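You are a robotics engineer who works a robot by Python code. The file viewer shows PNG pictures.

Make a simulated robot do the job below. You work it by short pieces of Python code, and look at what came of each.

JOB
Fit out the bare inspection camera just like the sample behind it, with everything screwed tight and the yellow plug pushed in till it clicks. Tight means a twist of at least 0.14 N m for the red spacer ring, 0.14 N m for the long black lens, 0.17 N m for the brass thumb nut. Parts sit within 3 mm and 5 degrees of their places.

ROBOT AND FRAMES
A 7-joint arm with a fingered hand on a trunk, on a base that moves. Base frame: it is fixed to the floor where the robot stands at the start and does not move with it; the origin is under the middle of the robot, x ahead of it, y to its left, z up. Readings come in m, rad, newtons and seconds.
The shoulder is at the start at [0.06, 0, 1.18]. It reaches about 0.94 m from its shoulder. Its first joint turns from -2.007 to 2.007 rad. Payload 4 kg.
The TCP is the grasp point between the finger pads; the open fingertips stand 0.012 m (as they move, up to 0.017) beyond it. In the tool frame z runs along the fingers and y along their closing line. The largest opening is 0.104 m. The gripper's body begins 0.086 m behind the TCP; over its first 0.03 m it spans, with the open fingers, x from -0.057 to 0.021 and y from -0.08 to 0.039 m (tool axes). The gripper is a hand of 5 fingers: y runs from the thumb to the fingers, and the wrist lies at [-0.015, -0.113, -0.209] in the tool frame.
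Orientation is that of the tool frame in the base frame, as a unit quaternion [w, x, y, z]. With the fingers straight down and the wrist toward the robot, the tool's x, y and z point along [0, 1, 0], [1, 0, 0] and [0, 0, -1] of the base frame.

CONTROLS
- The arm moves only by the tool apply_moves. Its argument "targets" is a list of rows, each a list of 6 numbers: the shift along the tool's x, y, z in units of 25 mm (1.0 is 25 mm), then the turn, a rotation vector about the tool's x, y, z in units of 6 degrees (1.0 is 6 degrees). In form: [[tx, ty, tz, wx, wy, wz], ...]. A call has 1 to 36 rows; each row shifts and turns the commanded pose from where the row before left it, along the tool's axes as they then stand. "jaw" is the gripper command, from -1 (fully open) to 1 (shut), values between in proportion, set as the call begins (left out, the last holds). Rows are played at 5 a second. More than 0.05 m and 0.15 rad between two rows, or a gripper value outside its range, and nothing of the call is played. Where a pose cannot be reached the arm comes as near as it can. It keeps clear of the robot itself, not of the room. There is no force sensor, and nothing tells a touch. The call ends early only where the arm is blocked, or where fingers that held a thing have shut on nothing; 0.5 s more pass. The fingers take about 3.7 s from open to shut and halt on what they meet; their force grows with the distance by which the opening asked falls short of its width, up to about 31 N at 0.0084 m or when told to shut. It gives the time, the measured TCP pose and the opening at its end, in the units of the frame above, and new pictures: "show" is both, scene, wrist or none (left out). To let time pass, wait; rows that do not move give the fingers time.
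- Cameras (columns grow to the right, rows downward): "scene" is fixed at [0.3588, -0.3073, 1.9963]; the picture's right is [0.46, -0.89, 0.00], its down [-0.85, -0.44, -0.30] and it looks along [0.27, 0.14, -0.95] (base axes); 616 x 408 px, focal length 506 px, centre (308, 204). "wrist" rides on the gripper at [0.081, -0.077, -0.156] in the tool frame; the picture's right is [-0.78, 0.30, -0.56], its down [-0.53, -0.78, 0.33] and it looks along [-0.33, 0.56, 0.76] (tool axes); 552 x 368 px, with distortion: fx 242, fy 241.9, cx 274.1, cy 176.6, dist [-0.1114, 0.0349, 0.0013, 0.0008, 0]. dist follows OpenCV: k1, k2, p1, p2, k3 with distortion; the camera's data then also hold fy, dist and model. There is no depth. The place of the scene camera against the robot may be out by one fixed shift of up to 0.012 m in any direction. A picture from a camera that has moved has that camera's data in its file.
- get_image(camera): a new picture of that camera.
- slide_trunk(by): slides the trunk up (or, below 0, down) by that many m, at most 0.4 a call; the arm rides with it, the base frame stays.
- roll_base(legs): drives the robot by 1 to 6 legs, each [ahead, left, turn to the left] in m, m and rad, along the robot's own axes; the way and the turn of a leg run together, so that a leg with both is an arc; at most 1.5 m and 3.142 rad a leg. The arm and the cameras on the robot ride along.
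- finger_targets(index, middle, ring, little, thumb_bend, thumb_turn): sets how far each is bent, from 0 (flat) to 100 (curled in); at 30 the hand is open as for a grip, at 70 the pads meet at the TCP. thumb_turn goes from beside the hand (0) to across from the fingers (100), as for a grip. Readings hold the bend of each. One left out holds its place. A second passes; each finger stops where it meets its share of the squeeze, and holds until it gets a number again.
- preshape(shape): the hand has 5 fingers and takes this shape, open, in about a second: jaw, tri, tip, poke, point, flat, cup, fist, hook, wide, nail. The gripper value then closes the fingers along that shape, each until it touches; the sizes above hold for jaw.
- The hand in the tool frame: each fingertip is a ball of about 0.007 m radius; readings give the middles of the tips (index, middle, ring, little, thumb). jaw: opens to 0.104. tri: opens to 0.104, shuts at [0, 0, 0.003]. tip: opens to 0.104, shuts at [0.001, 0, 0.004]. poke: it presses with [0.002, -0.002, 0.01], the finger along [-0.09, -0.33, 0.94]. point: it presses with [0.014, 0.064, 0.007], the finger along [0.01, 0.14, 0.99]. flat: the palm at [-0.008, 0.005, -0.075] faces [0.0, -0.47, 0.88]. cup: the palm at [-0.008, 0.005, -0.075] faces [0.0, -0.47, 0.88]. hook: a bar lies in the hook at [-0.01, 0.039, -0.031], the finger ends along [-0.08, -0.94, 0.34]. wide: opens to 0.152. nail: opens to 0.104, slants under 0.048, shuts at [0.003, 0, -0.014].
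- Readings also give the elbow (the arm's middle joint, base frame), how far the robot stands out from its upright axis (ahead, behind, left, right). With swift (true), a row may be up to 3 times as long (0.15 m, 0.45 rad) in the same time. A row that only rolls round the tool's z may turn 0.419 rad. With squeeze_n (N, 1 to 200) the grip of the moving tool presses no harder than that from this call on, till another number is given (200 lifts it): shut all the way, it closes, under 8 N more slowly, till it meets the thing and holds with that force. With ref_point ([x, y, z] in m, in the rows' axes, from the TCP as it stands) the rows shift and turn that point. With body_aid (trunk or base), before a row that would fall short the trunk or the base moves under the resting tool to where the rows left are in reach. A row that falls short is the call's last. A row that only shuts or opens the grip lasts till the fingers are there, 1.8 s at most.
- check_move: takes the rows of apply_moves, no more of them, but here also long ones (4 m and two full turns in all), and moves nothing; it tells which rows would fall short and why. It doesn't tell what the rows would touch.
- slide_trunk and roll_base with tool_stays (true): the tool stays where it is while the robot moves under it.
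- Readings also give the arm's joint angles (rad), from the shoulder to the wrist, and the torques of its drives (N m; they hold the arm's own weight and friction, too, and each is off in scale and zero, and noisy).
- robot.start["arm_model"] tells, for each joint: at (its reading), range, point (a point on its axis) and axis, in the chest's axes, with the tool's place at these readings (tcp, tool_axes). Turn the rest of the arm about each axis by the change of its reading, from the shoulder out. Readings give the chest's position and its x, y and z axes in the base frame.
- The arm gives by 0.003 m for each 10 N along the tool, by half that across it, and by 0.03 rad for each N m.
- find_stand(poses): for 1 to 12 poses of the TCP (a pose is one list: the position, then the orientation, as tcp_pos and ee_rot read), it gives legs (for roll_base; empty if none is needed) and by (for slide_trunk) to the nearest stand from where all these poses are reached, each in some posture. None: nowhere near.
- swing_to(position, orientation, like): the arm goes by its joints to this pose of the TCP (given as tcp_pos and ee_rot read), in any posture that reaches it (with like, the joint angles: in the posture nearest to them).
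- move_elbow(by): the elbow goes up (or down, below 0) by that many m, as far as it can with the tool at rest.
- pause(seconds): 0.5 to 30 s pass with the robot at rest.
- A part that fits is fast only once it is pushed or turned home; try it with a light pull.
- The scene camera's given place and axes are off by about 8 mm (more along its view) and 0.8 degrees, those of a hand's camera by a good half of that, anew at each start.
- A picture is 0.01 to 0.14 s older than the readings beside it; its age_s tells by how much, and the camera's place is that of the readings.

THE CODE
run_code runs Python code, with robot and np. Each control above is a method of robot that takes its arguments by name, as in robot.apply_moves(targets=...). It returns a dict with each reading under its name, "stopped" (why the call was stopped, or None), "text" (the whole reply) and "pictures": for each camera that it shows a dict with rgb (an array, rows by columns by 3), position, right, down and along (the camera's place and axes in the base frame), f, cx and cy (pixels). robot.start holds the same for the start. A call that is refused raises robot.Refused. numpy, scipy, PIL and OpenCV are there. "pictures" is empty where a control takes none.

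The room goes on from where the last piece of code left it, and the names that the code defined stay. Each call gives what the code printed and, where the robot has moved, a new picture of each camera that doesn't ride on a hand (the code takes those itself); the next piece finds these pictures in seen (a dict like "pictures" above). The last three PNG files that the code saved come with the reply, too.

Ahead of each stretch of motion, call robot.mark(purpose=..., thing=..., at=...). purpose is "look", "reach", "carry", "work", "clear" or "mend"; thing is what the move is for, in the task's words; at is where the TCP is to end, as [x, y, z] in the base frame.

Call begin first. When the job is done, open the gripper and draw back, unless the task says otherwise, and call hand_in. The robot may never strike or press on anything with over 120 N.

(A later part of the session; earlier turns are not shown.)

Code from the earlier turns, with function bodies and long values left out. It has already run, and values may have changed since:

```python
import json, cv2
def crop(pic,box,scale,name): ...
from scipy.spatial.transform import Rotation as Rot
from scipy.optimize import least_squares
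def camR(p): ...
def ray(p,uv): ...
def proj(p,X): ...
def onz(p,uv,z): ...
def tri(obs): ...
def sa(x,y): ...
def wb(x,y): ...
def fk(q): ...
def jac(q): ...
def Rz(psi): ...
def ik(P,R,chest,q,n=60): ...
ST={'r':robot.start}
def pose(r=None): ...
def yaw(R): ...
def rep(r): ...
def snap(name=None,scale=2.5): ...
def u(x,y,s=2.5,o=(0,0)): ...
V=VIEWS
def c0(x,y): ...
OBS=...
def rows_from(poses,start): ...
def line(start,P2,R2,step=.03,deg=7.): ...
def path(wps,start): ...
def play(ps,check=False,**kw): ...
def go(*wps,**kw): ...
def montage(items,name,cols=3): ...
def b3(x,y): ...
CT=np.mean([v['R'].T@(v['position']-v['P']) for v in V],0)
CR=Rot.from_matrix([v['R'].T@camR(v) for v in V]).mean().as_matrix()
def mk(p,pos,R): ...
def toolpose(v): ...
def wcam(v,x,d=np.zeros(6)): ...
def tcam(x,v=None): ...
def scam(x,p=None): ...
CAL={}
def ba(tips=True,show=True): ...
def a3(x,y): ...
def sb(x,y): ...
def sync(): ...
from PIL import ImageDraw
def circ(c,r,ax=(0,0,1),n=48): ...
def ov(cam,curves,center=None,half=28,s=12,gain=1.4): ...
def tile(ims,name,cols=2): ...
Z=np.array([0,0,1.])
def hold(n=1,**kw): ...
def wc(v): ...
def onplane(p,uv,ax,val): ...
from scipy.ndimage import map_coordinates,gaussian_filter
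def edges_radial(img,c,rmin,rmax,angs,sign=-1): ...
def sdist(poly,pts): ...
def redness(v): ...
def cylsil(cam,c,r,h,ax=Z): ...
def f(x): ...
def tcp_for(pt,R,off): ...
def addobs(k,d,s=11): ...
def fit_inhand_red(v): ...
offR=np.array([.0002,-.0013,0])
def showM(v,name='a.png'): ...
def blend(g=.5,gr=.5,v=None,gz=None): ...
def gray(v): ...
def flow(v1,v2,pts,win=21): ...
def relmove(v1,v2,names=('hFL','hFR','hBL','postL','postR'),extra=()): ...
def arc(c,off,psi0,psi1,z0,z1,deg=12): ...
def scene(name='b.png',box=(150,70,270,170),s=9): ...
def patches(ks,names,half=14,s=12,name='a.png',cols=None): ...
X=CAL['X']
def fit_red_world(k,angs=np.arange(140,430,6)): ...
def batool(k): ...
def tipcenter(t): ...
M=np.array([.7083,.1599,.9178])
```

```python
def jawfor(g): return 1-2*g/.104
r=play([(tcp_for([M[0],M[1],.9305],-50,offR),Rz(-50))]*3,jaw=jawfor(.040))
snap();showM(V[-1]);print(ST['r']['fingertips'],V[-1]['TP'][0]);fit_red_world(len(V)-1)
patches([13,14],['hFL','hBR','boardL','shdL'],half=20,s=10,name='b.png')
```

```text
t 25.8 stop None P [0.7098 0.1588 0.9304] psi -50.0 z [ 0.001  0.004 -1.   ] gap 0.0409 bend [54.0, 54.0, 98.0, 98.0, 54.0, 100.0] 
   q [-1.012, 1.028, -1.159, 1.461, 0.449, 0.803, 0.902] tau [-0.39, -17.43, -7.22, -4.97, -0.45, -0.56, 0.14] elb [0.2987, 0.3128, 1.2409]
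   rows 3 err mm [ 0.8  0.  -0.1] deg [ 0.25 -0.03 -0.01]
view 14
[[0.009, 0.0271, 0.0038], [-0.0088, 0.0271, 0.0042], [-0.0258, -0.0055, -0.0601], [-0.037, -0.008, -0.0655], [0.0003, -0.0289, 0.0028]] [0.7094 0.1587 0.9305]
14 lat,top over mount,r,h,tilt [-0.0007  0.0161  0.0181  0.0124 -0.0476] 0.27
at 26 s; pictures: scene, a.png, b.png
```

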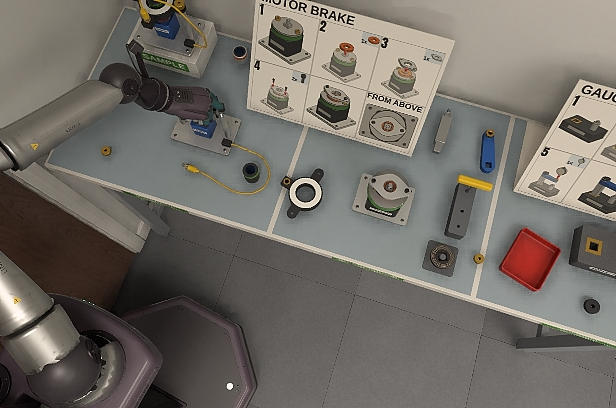

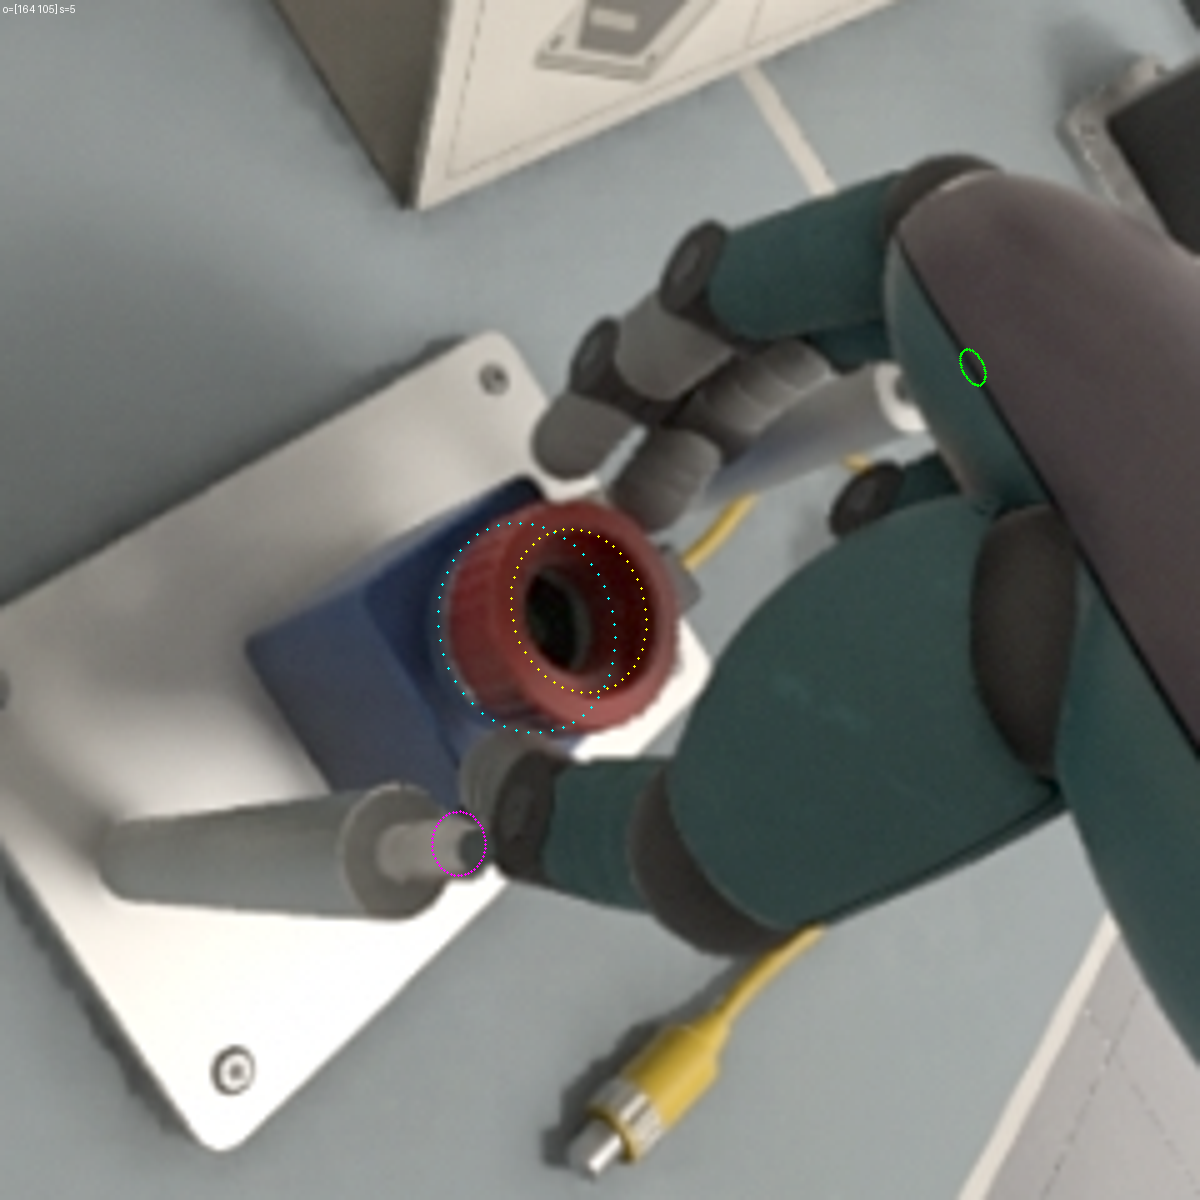

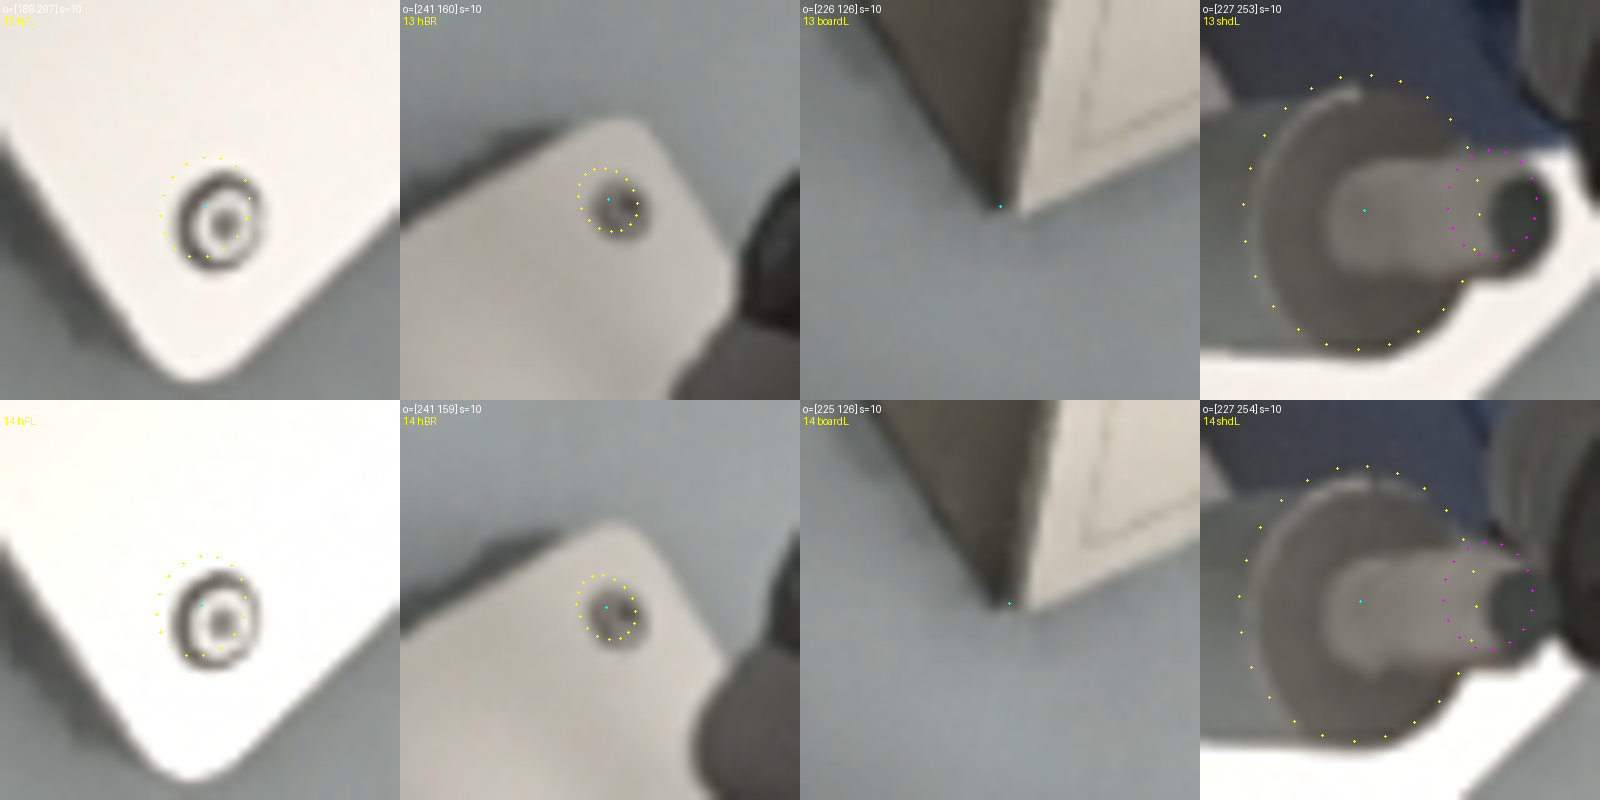

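```python
addobs(13,{'hFL':(16,14),'hBR':(13,10),'boardL':(18,11),'shdL':(12,12)},10);addobs(14,{'hFL':(16,15),'hBR':(13,12),'boardL':(18,11),'shdL':(14,12)},10)
ba(show=False);X=CAL['X']
for n in ['mount','shdL','shdR','red','nut']: print(n,X[n])
for k in (11,12,13,14): fit_red_world(k)
for k in (11,12,13):
    P,R=batool(k);c,rr=tipcenter(V[k]['tips']);print(k,P,R[:,2],c,rr,P+R@np.r_[c,.004])
r=play(arc(M,offR,-50,70,.9305,.9310,15))
snap();fit_red_world(len(V)-1);relmove(V[11],V[-1]);print(V[-1]['TP'][0])
tile([ov(wc(V[k]),[circ(M,.0172)],M+Z*.008,half=36,s=9,gain=2) for k in (11,len(V)-1)],'c.png')
```

```text
wrist [ 0.004   0.0005  0.0004 -0.0015  0.0095 -0.    ] sd [0.0004 0.0004 0.0009 0.0013 0.0013 0.0012] 
scene [-0.009   0.0081 -0.0073 -0.0109  0.0092 -0.0015] cost 65.37334375433876 352
tips [[ 0.2183  0.2961]
 [-0.0625  0.3727]]
mount [0.7072 0.16   0.9188]
shdL [0.6982 0.2171 0.9629]
shdR [0.7173 0.1032 0.9629]
red [0.709  0.4015 0.8663]
nut [0.5466 0.3414 0.8653]
11 lat,top over mount,r,h,tilt [-0.0002  0.0163  0.0177  0.0129 -0.0221] 0.14
12 lat,top over mount,r,h,tilt [ 0.0005  0.0163  0.0177  0.0131 -0.0223] 0.21
13 lat,top over mount,r,h,tilt [ 0.0008  0.0149  0.018   0.0128 -0.0287] 0.2
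14 lat,top over mount,r,h,tilt [ 0.0006  0.0147  0.0182  0.0123 -0.0401] 0.25
11 [0.7094 0.1617 0.9305] [-0.0029  0.0057 -1.    ] [-0.0005 -0.0017] 0.022651679538554754 [0.7092 0.16   0.9265]
12 [0.711  0.161  0.9297] [ 0.0012  0.0064 -1.    ] [ 0.0014 -0.0024] 0.02221410990014117 [0.7082 0.1612 0.9257]
13 [0.7097 0.159  0.9305] [ 0.0024  0.0026 -1.    ] [-0.001  -0.0016] 0.022455145286481907 [0.7079 0.1596 0.9265]
t 28.4 stop None P [0.7096 0.16   0.9303] psi 69.9 z [-0.004  0.003 -1.   ] gap 0.0408 bend [54.0, 54.0, 95.0, 96.0, 54.0, 100.0] 
   q [0.19, 0.775, 0.272, 1.328, 0.545, 0.902, -1.545] tau [-0.68, -18.16, 1.44, -7.15, 0.77, -0.09, 0.18] elb [0.3814, 0.0154, 1.308]
   rows 8 err mm [ 0.7 -1.1 -0.7] deg [ 0.15  0.21 -0.15]
view 15
15 lat,top over mount,r,h,tilt [-0.0004  0.0156  0.0178  0.0129 -0.0187] 0.14
hand moved mm [ 0.48 -1.08 -0.27] res 2.49
[0.7096 0.1604 0.9305]
at 28 s; pictures: scene, c.png
```

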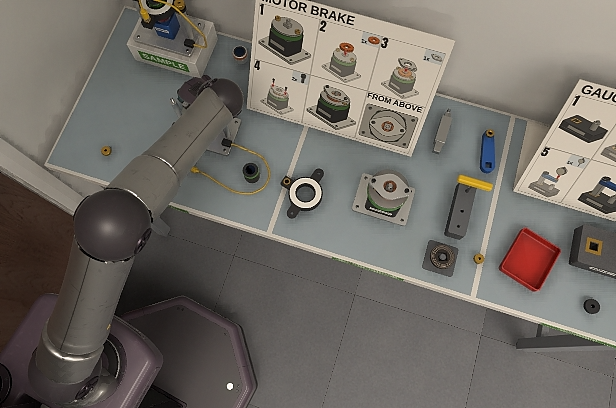

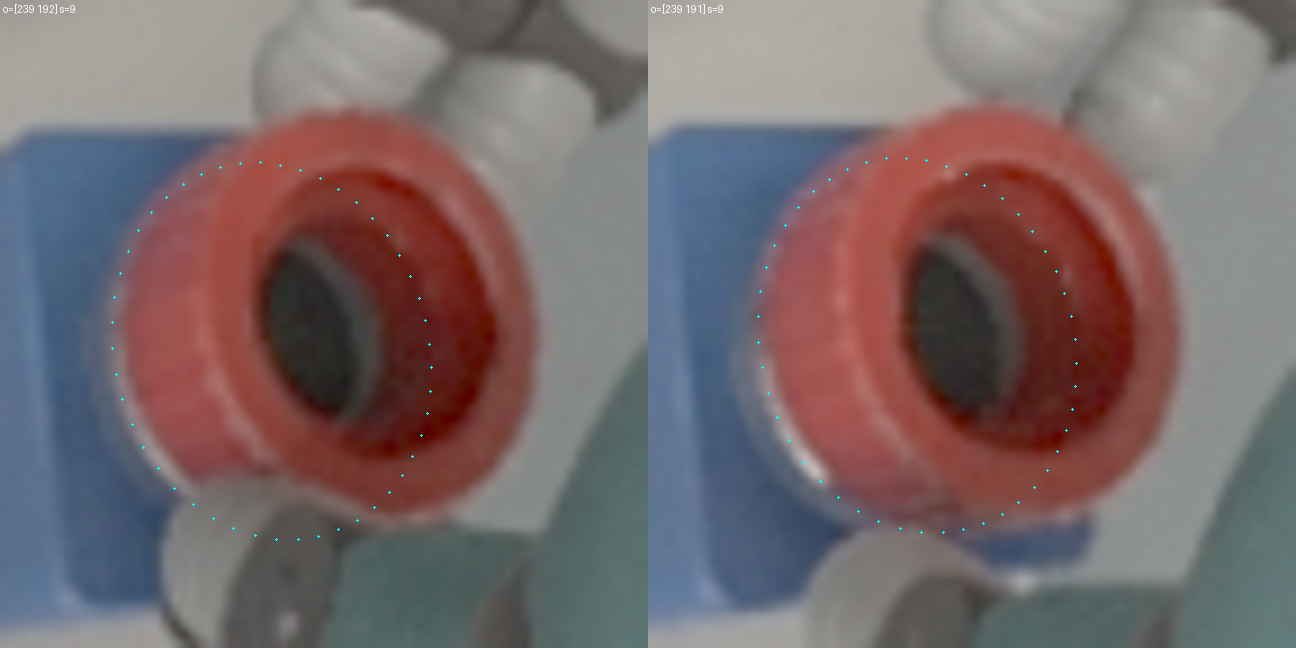

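```python
def align(v,ref,pts,win=15):
    # camera of v refined so that the fixture points agree with the reference view
    c0=CAL['cams'].get(ref) or wc(V[ref]);c=wc(v);p0=proj(c0,pts).astype(np.float32).reshape(-1,1,2);g=proj(c,pts).astype(np.float32).reshape(-1,1,2)
    def nrm(v):
        a=gray(v).astype(float);a=np.log(a+8);a-=gaussian_filter(a,6);return np.clip(128+a*120,0,255).astype(np.uint8)
    q,_,_=cv2.calcOpticalFlowPyrLK(nrm(V[ref]),nrm(v),p0,g.copy(),winSize=(win,win),maxLevel=0,criteria=(3,60,1e-3),flags=cv2.OPTFLOW_USE_INITIAL_FLOW)
    s=least_squares(lambda d:np.r_[(proj(wcam(v,CAL['x'],d),pts)-q[:,0]).ravel()/.15,d/np.array([.0006]*3+[.002]*3)],np.zeros(6),x_scale=.001,loss='cauchy',f_scale=2)
    return wcam(v,CAL['x'],s.x),s.x
c11=CAL['cams'][11]
def b11(x,y): return u(x,y,5,(163,105))
PTS=np.array([X['hFL'],X['hFR'],X['hBL'],X['shdL'],X['shdR'],onz(c11,b11(280,582),.859),onz(c11,b11(297,790),.859),onz(c11,b11(397,509),.913),onz(c11,b11(130,322),.859),onz(c11,b11(165,1130),.859)])
def redheight():
    k=len(V)-1;CAL['cams'][k],d=align(V[k],11,PTS);print('corr',d[:3]*1000,'tool',batool(k)[0]);fit_red_world(k)
redheight()
def stroke(c,off,z,dz,a0,a1,gap,sq,back=True,deg=12):
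    play([(tcp_for([c[0],c[1],z],a0,off),Rz(a0))] if False else [ST['cmd']],jaw=1,squeeze_n=sq);t0=ST['r']['fingertips'];snap()
    r=play(arc(c,off,a0,a1,z,z-dz,deg));print('   tips',np.array(t0)[[0,1,4]].ravel(),'\n     ->',np.array(r['fingertips'])[[0,1,4]].ravel());snap()
    if r['stopped'] or not back: return r
    play([ST['cmd']],jaw=jawfor(gap))
    r=play(arc(c,off,a1,a0,z-dz,z-dz,15));snap();return r
M=np.array([.7080,.1600,.9188]);z=.931
for i in range(2):
    r=stroke(M,offR,z,.0006,70,-50,.040,15);z-=.0006
    if r['stopped']:break
    redheight()
tile([ov(wc(V[k]),[circ(M,.0172)],M+Z*.008,half=36,s=7,gain=2) for k in range(len(V)-6,len(V))],'c.png',3)
```

```text
corr [ 0.3266  0.271  -0.0629] tool [0.7099 0.1607 0.9304]
15 lat,top over mount,r,h,tilt [-0.0002  0.0161  0.0177  0.0128 -0.018 ] 0.12
t 30.0 stop None P [0.7103 0.1614 0.9288] psi 69.9 z [-0.004  0.003 -1.   ] gap 0.0274 bend [60.0, 61.0, 99.0, 100.0, 58.0, 100.0] 
   q [0.19, 0.775, 0.272, 1.332, 0.545, 0.899, -1.545] tau [-1.44, -19.32, 1.62, -6.95, 0.9, 0.18, 0.19] elb [0.3772, 0.0148, 1.3085]
   rows 1 err mm [ 1.4  0.3 -2.2] deg [ 0.15  0.21 -0.15]
view 16
t 32.6 stop None P [0.7086 0.1601 0.9295] psi -50.0 z [ 0.001  0.003 -1.   ] gap 0.027 bend [61.0, 61.0, 100.0, 100.0, 58.0, 100.0] 
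   q [-1.03, 1.061, -1.204, 1.464, 0.515, 0.815, 0.862] tau [-0.65, -17.23, -7.36, -6.19, -0.2, -1.05, 0.31] elb [0.297, 0.3219, 1.2287]
   rows 10 err mm [-0.1  1.2 -0.9] deg [ 0.15 -0.07 -0.01]
   tips [ 0.0086  0.019   0.0043 -0.0094  0.0187  0.0025 -0.0001 -0.0242  0.0025] 
     -> [ 0.0086  0.019   0.0043 -0.0087  0.0188  0.0036 -0.0001 -0.0242  0.0025]
view 17
t 34.5 stop None P [0.7104 0.1606 0.9294] psi -50.0 z [ 0.002  0.001 -1.   ] gap 0.0398 bend [55.0, 54.0, 95.0, 96.0, 55.0, 100.0] 
   q [-1.03, 1.063, -1.206, 1.461, 0.515, 0.819, 0.862] tau [0.01, -17.77, -7.3, -4.81, -0.5, -0.64, 0.11] elb [0.2966, 0.3196, 1.2269]
   rows 1 err mm [ 1.7  1.7 -1. ] deg [ 0.04 -0.11 -0.01]
t 36.6 stop None P [0.71   0.1611 0.9295] psi 70.1 z [ 0.003  0.004 -1.   ] gap 0.0398 bend [55.0, 54.0, 95.0, 96.0, 55.0, 100.0] 
   q [0.175, 0.77, 0.243, 1.335, 0.572, 0.906, -1.569] tau [0.23, -18.46, 1.55, -7.78, 0.64, 0.04, 0.09] elb [0.3808, 0.0173, 1.3108]
   rows 8 err mm [ 1.4 -0.1 -0.9] deg [ 0.21 -0.15  0.08]
view 18
corr [-0.678  -0.5205 -0.2603] tool [0.7094 0.1606 0.9292]
18 lat,top over mount,r,h,tilt [0.     0.0159 0.0177 0.0128 0.0021] 0.17
t 38.9 stop None P [0.7096 0.1605 0.9276] psi 69.9 z [-0.004  0.003 -1.   ] gap 0.0278 bend [59.0, 60.0, 100.0, 100.0, 59.0, 100.0] 
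   q [0.173, 0.773, 0.243, 1.333, 0.574, 0.906, -1.566] tau [-1.56, -19.5, 2.05, -7.32, 1.05, 0.37, 0.22] elb [0.3804, 0.018, 1.31]
   rows 1 err mm [ 1.  -0.7 -2.8] deg [ 0.15  0.21 -0.15]
view 19
t 41.4 stop None P [0.7095 0.1604 0.9279] psi -50.0 z [-0.002  0.006 -1.   ] gap 0.0277 bend [60.0, 60.0, 100.0, 100.0, 59.0, 100.0] 
   q [-1.033, 1.072, -1.22, 1.466, 0.546, 0.827, 0.84] tau [0.68, -17.26, -9.08, -5.9, -0.67, -1.3, 0.27] elb [0.2963, 0.3278, 1.2276]
   rows 10 err mm [ 0.8  1.5 -1.9] deg [ 0.32  0.12 -0.01]
   tips [ 0.0092  0.0202  0.0039 -0.0094  0.0195  0.0041  0.0004 -0.0233  0.0029] 
     -> [ 0.009   0.0199  0.0035 -0.0094  0.0195  0.0041  0.0004 -0.0233  0.0029]
view 20
t 43.5 stop None P [0.7102 0.1597 0.9286] psi -50.1 z [-0.001  0.004 -1.   ] gap 0.0399 bend [55.0, 55.0, 95.0, 96.0, 55.0, 100.0] 
   q [-1.031, 1.073, -1.222, 1.464, 0.543, 0.826, 0.841] tau [0.09, -17.49, -7.07, -4.69, -0.37, -0.63, 0.07] elb [0.295, 0.3239, 1.2268]
   rows 1 err mm [ 1.5  0.8 -1.2] deg [ 0.22  0.08 -0.12]
t 46.2 stop None P [0.7094 0.161  0.928 ] psi 69.9 z [-0.003  0.009 -1.   ] gap 0.0399 bend [55.0, 55.0, 95.0, 96.0, 55.0, 100.0] 
   q [0.161, 0.77, 0.22, 1.337, 0.597, 0.908, -1.578] tau [-0.8, -19.09, 1.0, -7.39, 0.71, -0.06, 0.2] elb [0.3787, 0.0189, 1.3133]
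   rows 8 err mm [ 0.8 -0.2 -1.8] deg [ 0.49  0.15 -0.15]
view 21
corr [-0.5524 -0.9596  0.4495] tool [0.7092 0.1603 0.9285]
21 lat,top over mount,r,h,tilt [-0.0001  0.0157  0.0176  0.0131 -0.0117] 0.11
at 46 s; pictures: scene, c.png
```

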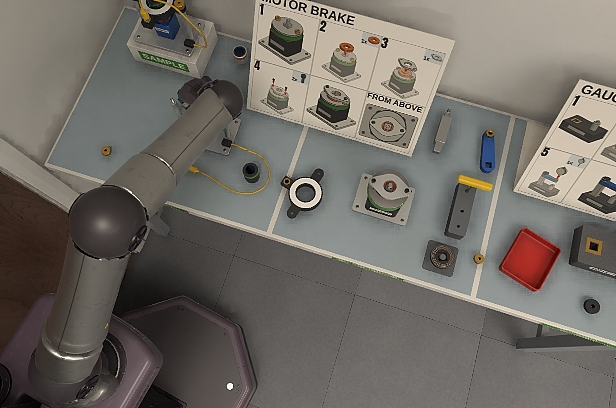

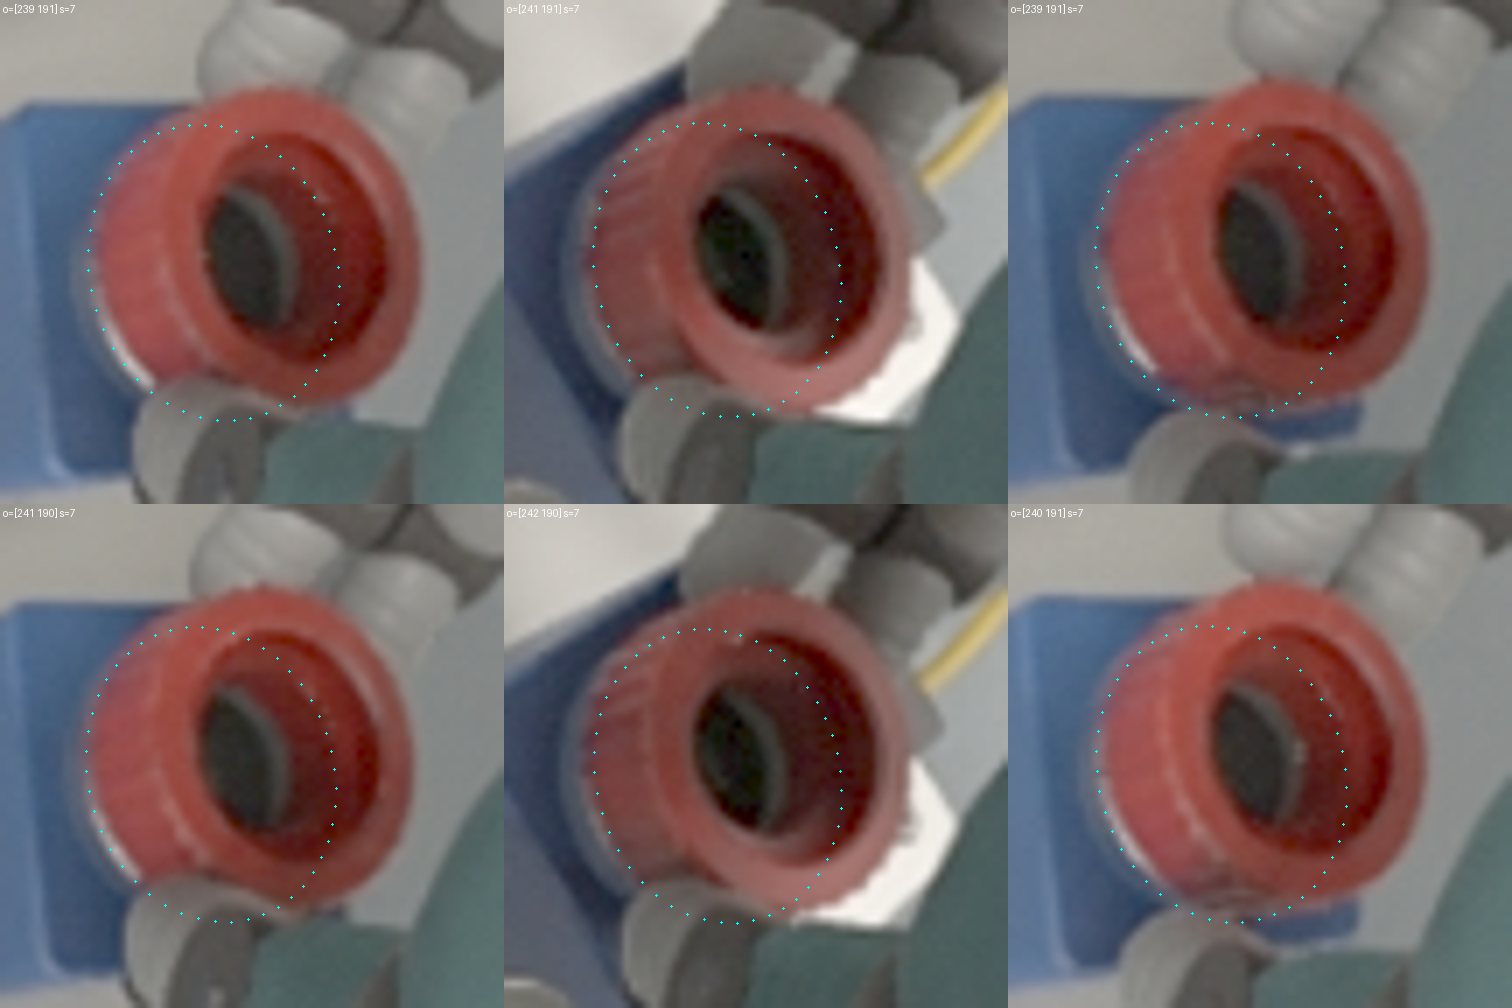

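```python
SM=(X['snut']+X['snutL'])/2;dzS=np.mean([X['shFL'][2],X['shFR'][2],X['shBR'][2]])-np.mean([X[n][2] for n in ['hFL','hFR','hBL','hBR']]);SM[2]=M[2]+dzS;print(SM,dzS)
cv=[circ(SM,.018),circ(SM+Z*.0125,.018),circ(SM+Z*.015,.018)]
tile([ov(wc(V[k]),cv,half=32,s=10) for k in (6,7,8,3)],'a.png')
```

```text
[0.8689 0.3459 0.9889] 0.07011469950757021
at 46 s; pictures: a.png
```

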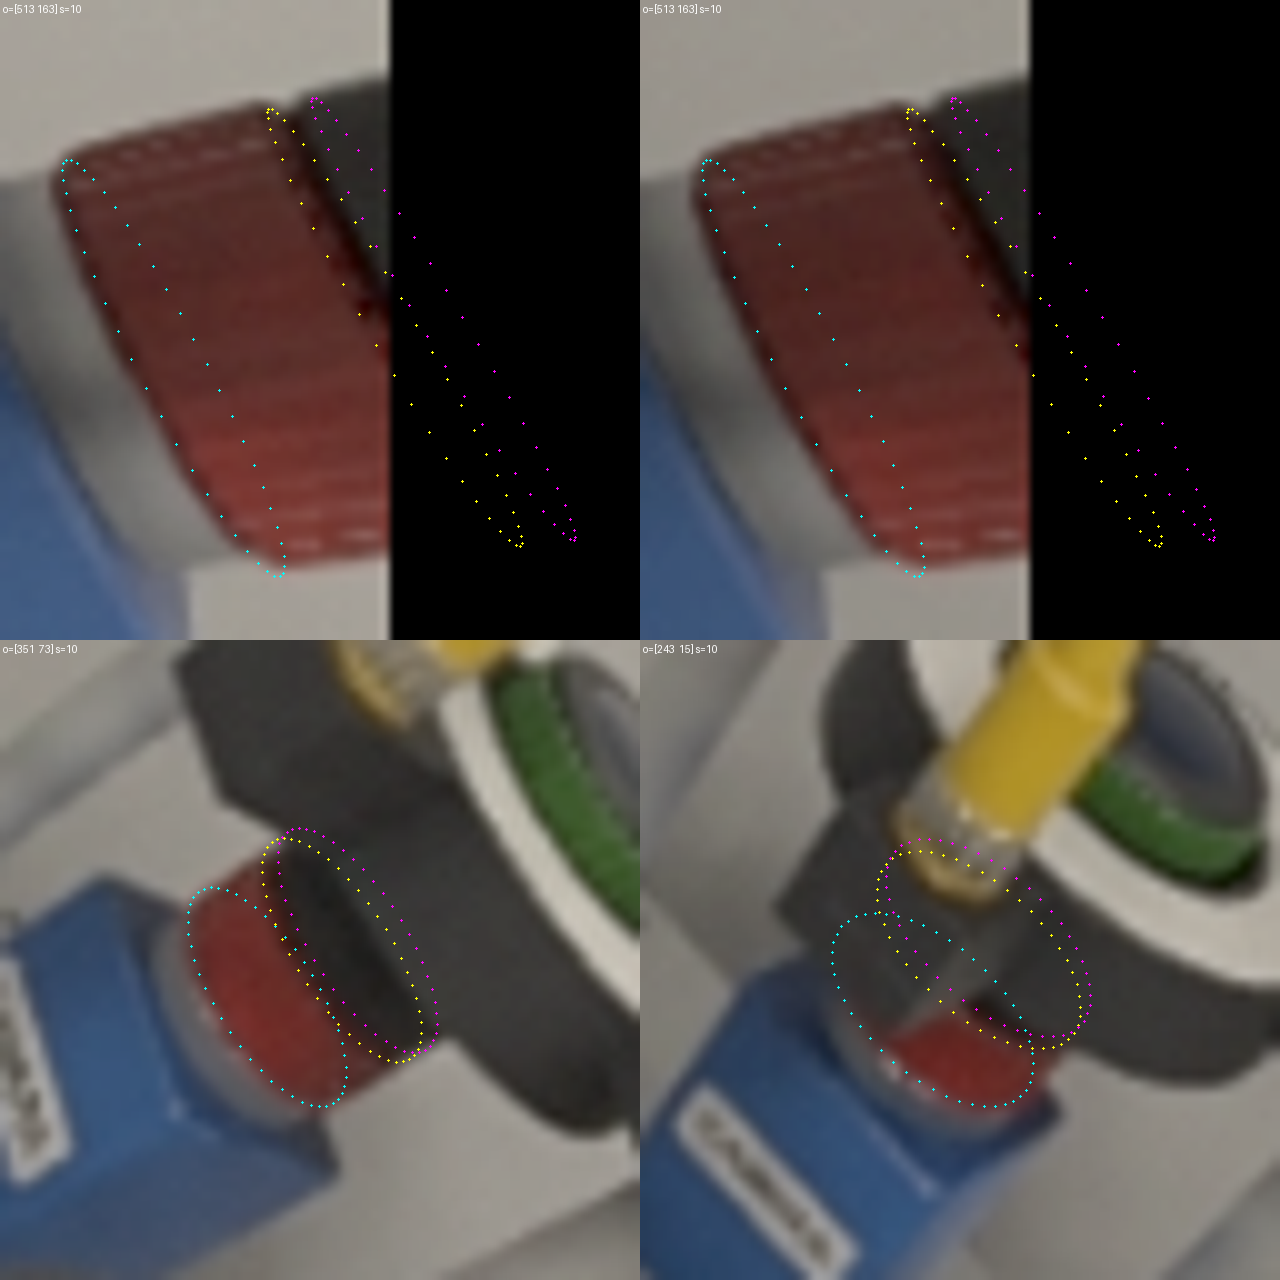

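```python
def dwell(c,off,a,z,n):
    P0,R0_=ST['cmd'];P1=tcp_for([c[0],c[1],z],a,off);rv=Rot.from_matrix(R0_.T@Rz(a)).as_rotvec()
    return [(P0+(P1-P0)*k/n,R0_@Rot.from_rotvec(rv*k/n).as_matrix()) for k in range(1,n+1)]
TSD=np.array([.4,.45,.35,.35,.1,.15,.04])
def wrench(r,tau0):
    J=jac(np.array(r['joint angles']));dt=np.array(r['joint torques'])-tau0
    A=np.vstack([J.T/TSD[:,None],np.diag([1/20]*3+[1/.1,1/.1,1/2])]);w=np.linalg.lstsq(A,np.r_[dt/TSD,np.zeros(6)],rcond=None)[0]
    return w
FREE=[]
def gfeat(q):
    # gravity torques as linear in first moments of upper arm, forearm, hand
    P,R,pts,axs=fk(np.array(q));g=np.array([0,0,9.81]);cols=[]
    for pt,last in [(pts[3],3),(pts[5],5),(P,7),(P+R[:,0]*.1,7),(P-R[:,1]*.1,7),(P-R[:,2]*.1,7)]:
        cols.append([np.cross(axs[i],pt-pts[i])@g if i<last else 0 for i in range(7)])
    return np.array(cols).T
for q,t in [([0.229,0.058,-0.192,2.058,0.569,0.49,-0.848],[-0.29,-7.77,-0.72,-8.14,0.37,-0.55,0.15]),([0.227,0.058,-0.192,2.058,0.565,0.49,-0.846],[-0.23,-8.23,-0.97,-8.27,0.28,-0.58,0.17]),([0.22,0.058,-0.201,2.058,0.567,0.492,-0.848],[-0.38,-8.11,-0.79,-8.04,0.35,-0.55,0.12]),([-0.108,0.305,0.005,1.681,0.358,0.565,-0.564],[-0.29,-12.9,-0.54,-8.04,0.3,-0.59,0.11]),([-0.335,0.56,0.124,1.374,0.262,0.618,-0.532],[0.02,-16.5,0.15,-8.89,0.39,-0.8,0.16]),([-0.375,0.824,0.143,1.272,0.248,0.445,-0.546],[0.05,-20.59,0.83,-7.81,0.32,-0.8,0.09]),([-0.356,0.899,0.171,1.302,0.255,0.346,-0.571],[-0.49,-21.08,0.21,-7.38,0.11,-0.67,0.18]),([0.271,0.717,0.403,1.312,0.421,0.946,-1.426],[-0.5,-17.44,1.68,-8.1,0.66,0.0,0.17]),([0.267,0.784,0.408,1.325,0.415,0.885,-1.466],[0.06,-19.18,2.26,-7.31,0.77,-0.03,0.09]),([-1.012,1.028,-1.159,1.461,0.449,0.803,0.902],[-0.39,-17.43,-7.22,-4.97,-0.45,-0.56,0.14]),([0.19,0.775,0.272,1.328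,0.545,0.902,-1.545],[-0.68,-18.16,1.44,-7.15,0.77,-0.09,0.18]),([-1.03,1.063,-1.206,1.461,0.515,0.819,0.862],[0.01,-17.77,-7.3,-4.81,-0.5,-0.64,0.11]),([0.175,0.77,0.243,1.335,0.572,0.906,-1.569],[0.23,-18.46,1.55,-7.78,0.64,0.04,0.09]),([-1.031,1.073,-1.222,1.464,0.543,0.826,0.841],[0.09,-17.49,-7.07,-4.69,-0.37,-0.63,0.07]),([0.161,0.77,0.22,1.337,0.597,0.908,-1.578],[-0.8,-19.09,1.0,-7.39,0.71,-0.06,0.2])]: FREE.append((q,t))
GM={}
def fitg():
    F=np.array([gfeat(q) for q,_ in FREE]);Tq=np.array([t for _,t in FREE])
    s=least_squares(lambda x:np.r_[((F@x[:6]*(1+x[6:13])+x[13:]-Tq)/TSD).ravel(),x[6:13]/.05,x[13:]/TSD/2],np.r_[np.ones(6)*.5,np.zeros(14)]);GM['x']=s.x
    return np.std(s.fun[:-14].reshape(-1,7)*TSD,0)
print(fitg())
def load(r=None):
    r=r or ST['r'];x=GM['x'];w=wrench(r,gfeat(r['joint angles'])@x[:6]*(1+x[6:13])+x[13:]);print('   hand exerts F',w[:3].round(1),'Mz %.2f'%w[5]);return w
def free(): FREE.append((ST['r']['joint angles'],ST['r']['joint torques']));fitg()
def turn(c,off,z,dz,a0,a1,sq,deg=12,nd=5):
    r=play(dwell(c,off,a0,z,nd)+arc(c,off,a0,a1,z,z-dz,deg),jaw=1,squeeze_n=sq);print('   tips',np.array(r['fingertips'])[[0,1,4]].ravel());snap();return load()
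def back(c,off,z,a0,a1,gap,nd=4):
    r=play(dwell(c,off,a1,z+.0001,nd)+arc(c,off,a1,a0,z+.0001,z-.0001,15),jaw=jawfor(gap));snap();free();return r
blend(.9,.4,{'TP':batool(21)})
M=np.array([.7082,.1600,.9188]);offR=np.array([0,-.0015,0]);z=.9312
for i in range(3):
    w=turn(M,offR,z,.0003,70,-50,15);z-=.0003
    if ST['r']['stopped'] or w[5]<-.3:break
    back(M,offR,z,70,-50,.040)
    if ST['r']['stopped']:break
    redheight();blend(.8,.3,{'TP':batool(len(V)-1)})
tile([ov(wc(V[k]),[circ(M,.0172)],M+Z*.008,half=36,s=7,gain=2) for k in range(len(V)-6,len(V))],'c.png',3)
```

```text
[0.2951 0.3664 0.2367 0.2529 0.0593 0.0663 0.0394]
t 50.4 stop None P [0.7082 0.1609 0.9286] psi -49.9 z [-0.001  0.002 -1.   ] gap 0.0267 bend [59.0, 60.0, 100.0, 100.0, 60.0, 100.0] 
   q [-1.037, 1.066, -1.218, 1.466, 0.536, 0.826, 0.846] tau [-0.06, -18.37, -9.22, -6.49, -0.62, -1.04, 0.26] elb [0.2965, 0.3234, 1.2291]
   rows 15 err mm [-1.   2.  -2.3] deg [0.11 0.04 0.13]
   tips [ 0.009   0.0214  0.0045 -0.0085  0.0206  0.0037  0.0019 -0.0222  0.0033]
view 22
   hand exerts F [1.1 0.1 4. ] Mz -0.10
t 54.0 stop None P [0.708  0.1606 0.9312] psi 70.0 z [ 0.  0. -1.] gap 0.0392 bend [54.0, 55.0, 95.0, 96.0, 56.0, 100.0] 
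   q [0.157, 0.759, 0.22, 1.344, 0.59, 0.908, -1.573] tau [-0.03, -18.0, 1.24, -7.69, 0.84, 0.07, 0.16] elb [0.3767, 0.0223, 1.313]
   rows 12 err mm [-0.7 -0.8  0.4] deg [ 0.    0.   -0.04]
view 23
corr [-0.2306  1.0017 -0.0837] tool [0.7075 0.1621 0.931 ]
23 lat,top over mount,r,h,tilt [-0.0002  0.0154  0.0177  0.0128 -0.0228] 0.14
t 58.5 stop None P [0.7092 0.1613 0.9302] psi -50.5 z [ 0.  0. -1.] gap 0.0268 bend [61.0, 60.0, 100.0, 100.0, 58.0, 100.0] 
   q [-1.037, 1.073, -1.223, 1.457, 0.534, 0.834, 0.857] tau [-0.05, -17.4, -7.83, -2.99, -0.91, 0.45, -0.1] elb [0.295, 0.324, 1.2264]
   rows 15 err mm [ 0.   2.4 -0.4] deg [ 0.    0.   -0.48]
   tips [ 0.0097  0.0189  0.0041 -0.0092  0.0206  0.0037  0.     -0.0227  0.004 ]
view 24
   hand exerts F [-5.5 -1.4  1.5] Mz 0.05
t 62.1 stop None P [0.7077 0.1619 0.9313] psi 70.2 z [ 0.     0.002 -1.   ] gap 0.0403 bend [54.0, 54.0, 95.0, 96.0, 55.0, 100.0] 
   q [0.141, 0.757, 0.194, 1.344, 0.613, 0.915, -1.588] tau [0.2, -18.17, 1.18, -7.93, 0.7, 0.09, 0.16] elb [0.3788, 0.0275, 1.3111]
   rows 12 err mm [-1.   0.5  0.8] deg [ 0.11 -0.02  0.19]
view 25
corr [-0.7661 -0.4283  0.2906] tool [0.7075 0.1611 0.931 ]
25 lat,top over mount,r,h,tilt [-0.0001  0.0154  0.0176  0.0132 -0.0179] 0.15
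t 66.2 stop None P [0.7112 0.1604 0.9307] psi -49.8 z [-0.006 -0.    -1.   ] gap 0.0283 bend [62.0, 60.0, 100.0, 100.0, 58.0, 100.0] 
   q [-1.033, 1.084, -1.23, 1.452, 0.557, 0.836, 0.833] tau [-0.35, -17.16, -8.04, -5.99, -0.35, -1.31, 0.31] elb [0.2962, 0.3277, 1.222]
   rows 15 err mm [2.  1.5 0.4] deg [-0.01  0.36  0.24]
   tips [ 0.0085  0.0186  0.003  -0.009   0.02    0.0039 -0.0008 -0.0241  0.0026]
view 26
   hand exerts F [3.2 0.4 0.1] Mz -0.09
t 69.8 stop None P [0.7107 0.1613 0.9305] psi 70.3 z [ 0.004 -0.001 -1.   ] gap 0.0399 bend [55.0, 55.0, 95.0, 96.0, 55.0, 100.0] 
   q [0.15, 0.768, 0.211, 1.328, 0.595, 0.913, -1.578] tau [-0.08, -18.23, 0.86, -7.89, 0.77, 0.1, 0.16] elb [0.3769, 0.0225, 1.314]
   rows 12 err mm [ 2.  -0.1  0.3] deg [-0.04 -0.23  0.3 ]
view 27
corr [-0.0806  0.2513 -0.1365] tool [0.7108 0.1619 0.9304]
27 lat,top over mount,r,h,tilt [-0.0003  0.0151  0.0176  0.0129 -0.0315] 0.16
at 70 s; pictures: scene, c.png
```

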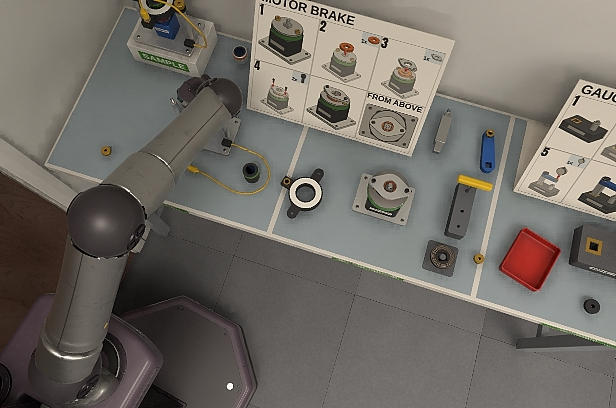

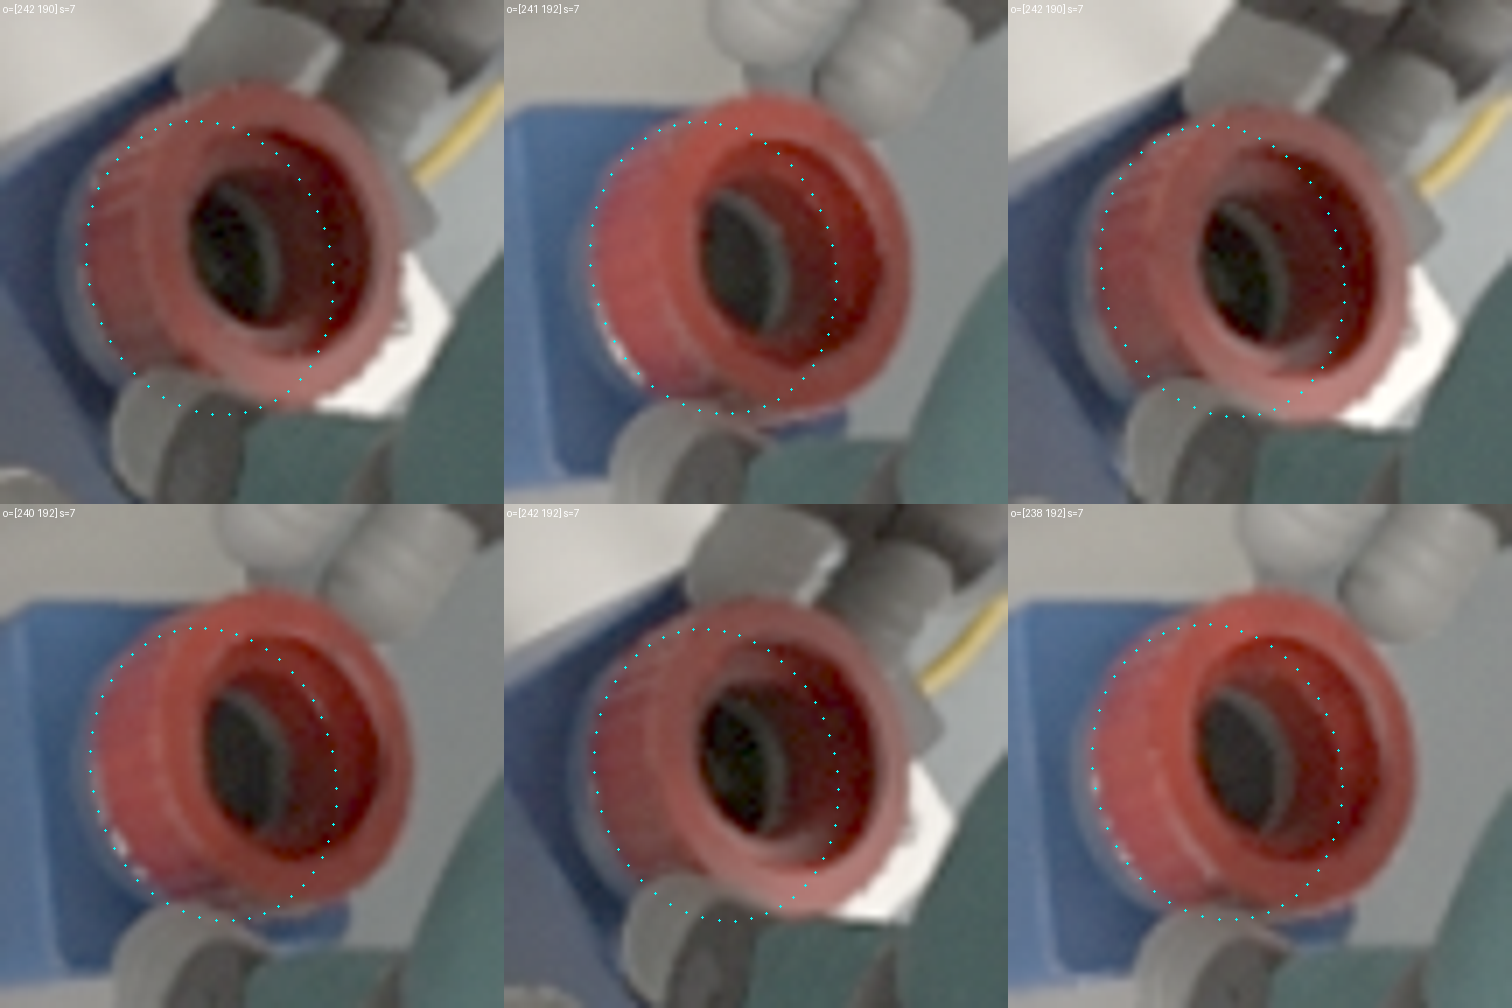

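```python
ST['cmd']=(ST['cmd'][0]-[.0007,0,0],ST['cmd'][1])
for i in range(4):
    w=turn(M,offR,z,.0003,70,-50,15);z-=.00025
    if ST['r']['stopped'] or w[5]<-.25:break
    back(M,offR,z,70,-50,.040)
    if ST['r']['stopped']:break
    redheight();blend(.4,.3,{'TP':batool(len(V)-1)})
tile([ov(wc(V[k]),[circ(M,.0172)],M+Z*.008,half=36,s=7,gain=2) for k in range(len(V)-6,len(V))],'c.png',3)
```

```text
t 74.2 stop None P [0.7088 0.1593 0.9294] psi -49.9 z [-0.007  0.002 -1.   ] gap 0.0262 bend [60.0, 60.0, 100.0, 100.0, 59.0, 100.0] 
   q [-1.035, 1.073, -1.223, 1.463, 0.539, 0.831, 0.843] tau [-2.04, -18.0, -7.53, -7.12, 0.14, -1.01, 0.27] elb [0.3008, 0.3246, 1.2274]
   rows 15 err mm [-0.4  0.4 -0.6] deg [0.1  0.4  0.13]
   tips [ 0.0085  0.0202  0.0037 -0.0076  0.0197  0.0032 -0.0007 -0.023   0.0033]
view 28
   hand exerts F [1.3 3.5 2. ] Mz -0.05
t 77.8 stop None P [0.708  0.1627 0.9309] psi 70.1 z [-0.004  0.001 -1.   ] gap 0.0394 bend [54.0, 55.0, 95.0, 96.0, 54.0, 100.0] 
   q [0.152, 0.766, 0.211, 1.333, 0.593, 0.916, -1.571] tau [0.21, -18.29, 1.14, -7.71, 0.78, 0.08, 0.13] elb [0.3814, 0.0214, 1.315]
   rows 12 err mm [-0.7  1.3  0.9] deg [0.04 0.23 0.08]
view 29
corr [-0.1557 -0.0528 -0.0942] tool [0.7085 0.1621 0.9305]
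29 lat,top over mount,r,h,tilt [-0.0002  0.0148  0.0177  0.0129 -0.0364] 0.18
t 82.0 stop None P [0.7095 0.1607 0.93  ] psi -50.1 z [-0.003  0.003 -1.   ] gap 0.0255 bend [61.0, 60.0, 100.0, 100.0, 58.0, 100.0] 
   q [-1.031, 1.075, -1.223, 1.454, 0.541, 0.838, 0.846] tau [-0.74, -17.34, -7.3, -5.68, -0.21, -0.87, 0.25] elb [0.2963, 0.326, 1.2232]
   rows 15 err mm [0.3 1.8 0.2] deg [ 0.18  0.19 -0.12]
   tips [ 0.0093  0.019   0.0042 -0.0088  0.0188  0.0039 -0.0005 -0.0229  0.0029]
view 30
   hand exerts F [ 1.2  1.2 -0.1] Mz -0.08
t 85.6 stop None P [0.7103 0.1622 0.931 ] psi 70.0 z [-0.004 -0.001 -1.   ] gap 0.0388 bend [54.0, 54.0, 95.0, 96.0, 55.0, 100.0] 
   q [0.157, 0.766, 0.22, 1.332, 0.586, 0.915, -1.564] tau [0.08, -18.49, 1.11, -7.69, 0.76, 0.09, 0.14] elb [0.3743, 0.0236, 1.3098]
   rows 12 err mm [1.6 0.8 1.3] deg [-0.07  0.25 -0.04]
view 31
corr [-0.8777  0.0627 -0.351 ] tool [0.7089 0.1622 0.9307]
31 lat,top over mount,r,h,tilt [-0.0003  0.0146  0.0177  0.0128 -0.0383] 0.21
t 90.0 stop None P [0.7102 0.1608 0.9301] psi -49.7 z [ 0.004  0.001 -1.   ] gap 0.0254 bend [61.0, 60.0, 100.0, 100.0, 58.0, 100.0] 
   q [-1.038, 1.079, -1.23, 1.464, 0.555, 0.824, 0.833] tau [0.23, -16.32, -7.5, -4.21, -0.7, -0.03, 0.18] elb [0.2972, 0.3259, 1.2259]
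   rows 15 err mm [1.  1.9 0.6] deg [ 0.08 -0.22  0.35]
   tips [ 0.0084  0.0184  0.0037 -0.0082  0.0202  0.0035 -0.0022 -0.0247  0.0038]
view 32
   hand exerts F [-1.7 -0.8 -0.4] Mz -0.19
t 93.6 stop None P [0.7078 0.1629 0.9299] psi 70.2 z [-0.004 -0.001 -1.   ] gap 0.0395 bend [54.0, 54.0, 95.0, 96.0, 55.0, 100.0] 
   q [0.138, 0.763, 0.19, 1.335, 0.611, 0.918, -1.583] tau [0.03, -18.32, 0.88, -7.76, 0.66, 0.07, 0.18] elb [0.3771, 0.0274, 1.3132]
   rows 12 err mm [-0.9  1.5  0.4] deg [-0.07  0.25  0.19]
view 33
corr [ 0.7757 -0.4105 -0.1903] tool [0.7088 0.1622 0.9298]
33 lat,top over mount,r,h,tilt [-0.0002  0.0147  0.0176  0.0134 -0.0339] 0.25
t 97.8 stop None P [0.7107 0.16   0.9295] psi -49.9 z [ 0.006  0.002 -1.   ] gap 0.0267 bend [61.0, 61.0, 100.0, 100.0, 60.0, 95.0] 
   q [-1.038, 1.086, -1.237, 1.463, 0.567, 0.829, 0.829] tau [-1.54, -17.1, -7.36, -4.89, -0.44, -0.25, 0.13] elb [0.2943, 0.327, 1.2257]
   rows 15 err mm [1.5 1.1 0.2] deg [ 0.12 -0.32  0.13]
   tips [ 0.0088  0.0186  0.0046 -0.0092  0.0194  0.0037  0.0135 -0.0187  0.0022]
view 34
   hand exerts F [-2.3  1.4  1.1] Mz -0.08
t 101.6 stop None P [0.7071 0.1631 0.9304] psi 70.0 z [-0.    -0.002 -1.   ] gap 0.0393 bend [55.0, 55.0, 95.0, 96.0, 55.0, 100.0] 
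   q [0.141, 0.761, 0.197, 1.339, 0.609, 0.915, -1.581] tau [-0.01, -18.5, 1.05, -7.98, 0.82, 0.05, 0.06] elb [0.3776, 0.0274, 1.3166]
   rows 12 err mm [-1.6  1.7  1.2] deg [-0.11  0.02 -0.04]
view 35
corr [-0.2267 -1.0377  0.7004] tool [0.7073 0.1624 0.9307]
35 lat,top over mount,r,h,tilt [-0.0001  0.0146  0.0177  0.0132 -0.0188] 0.25
at 102 s; pictures: scene, c.png
```

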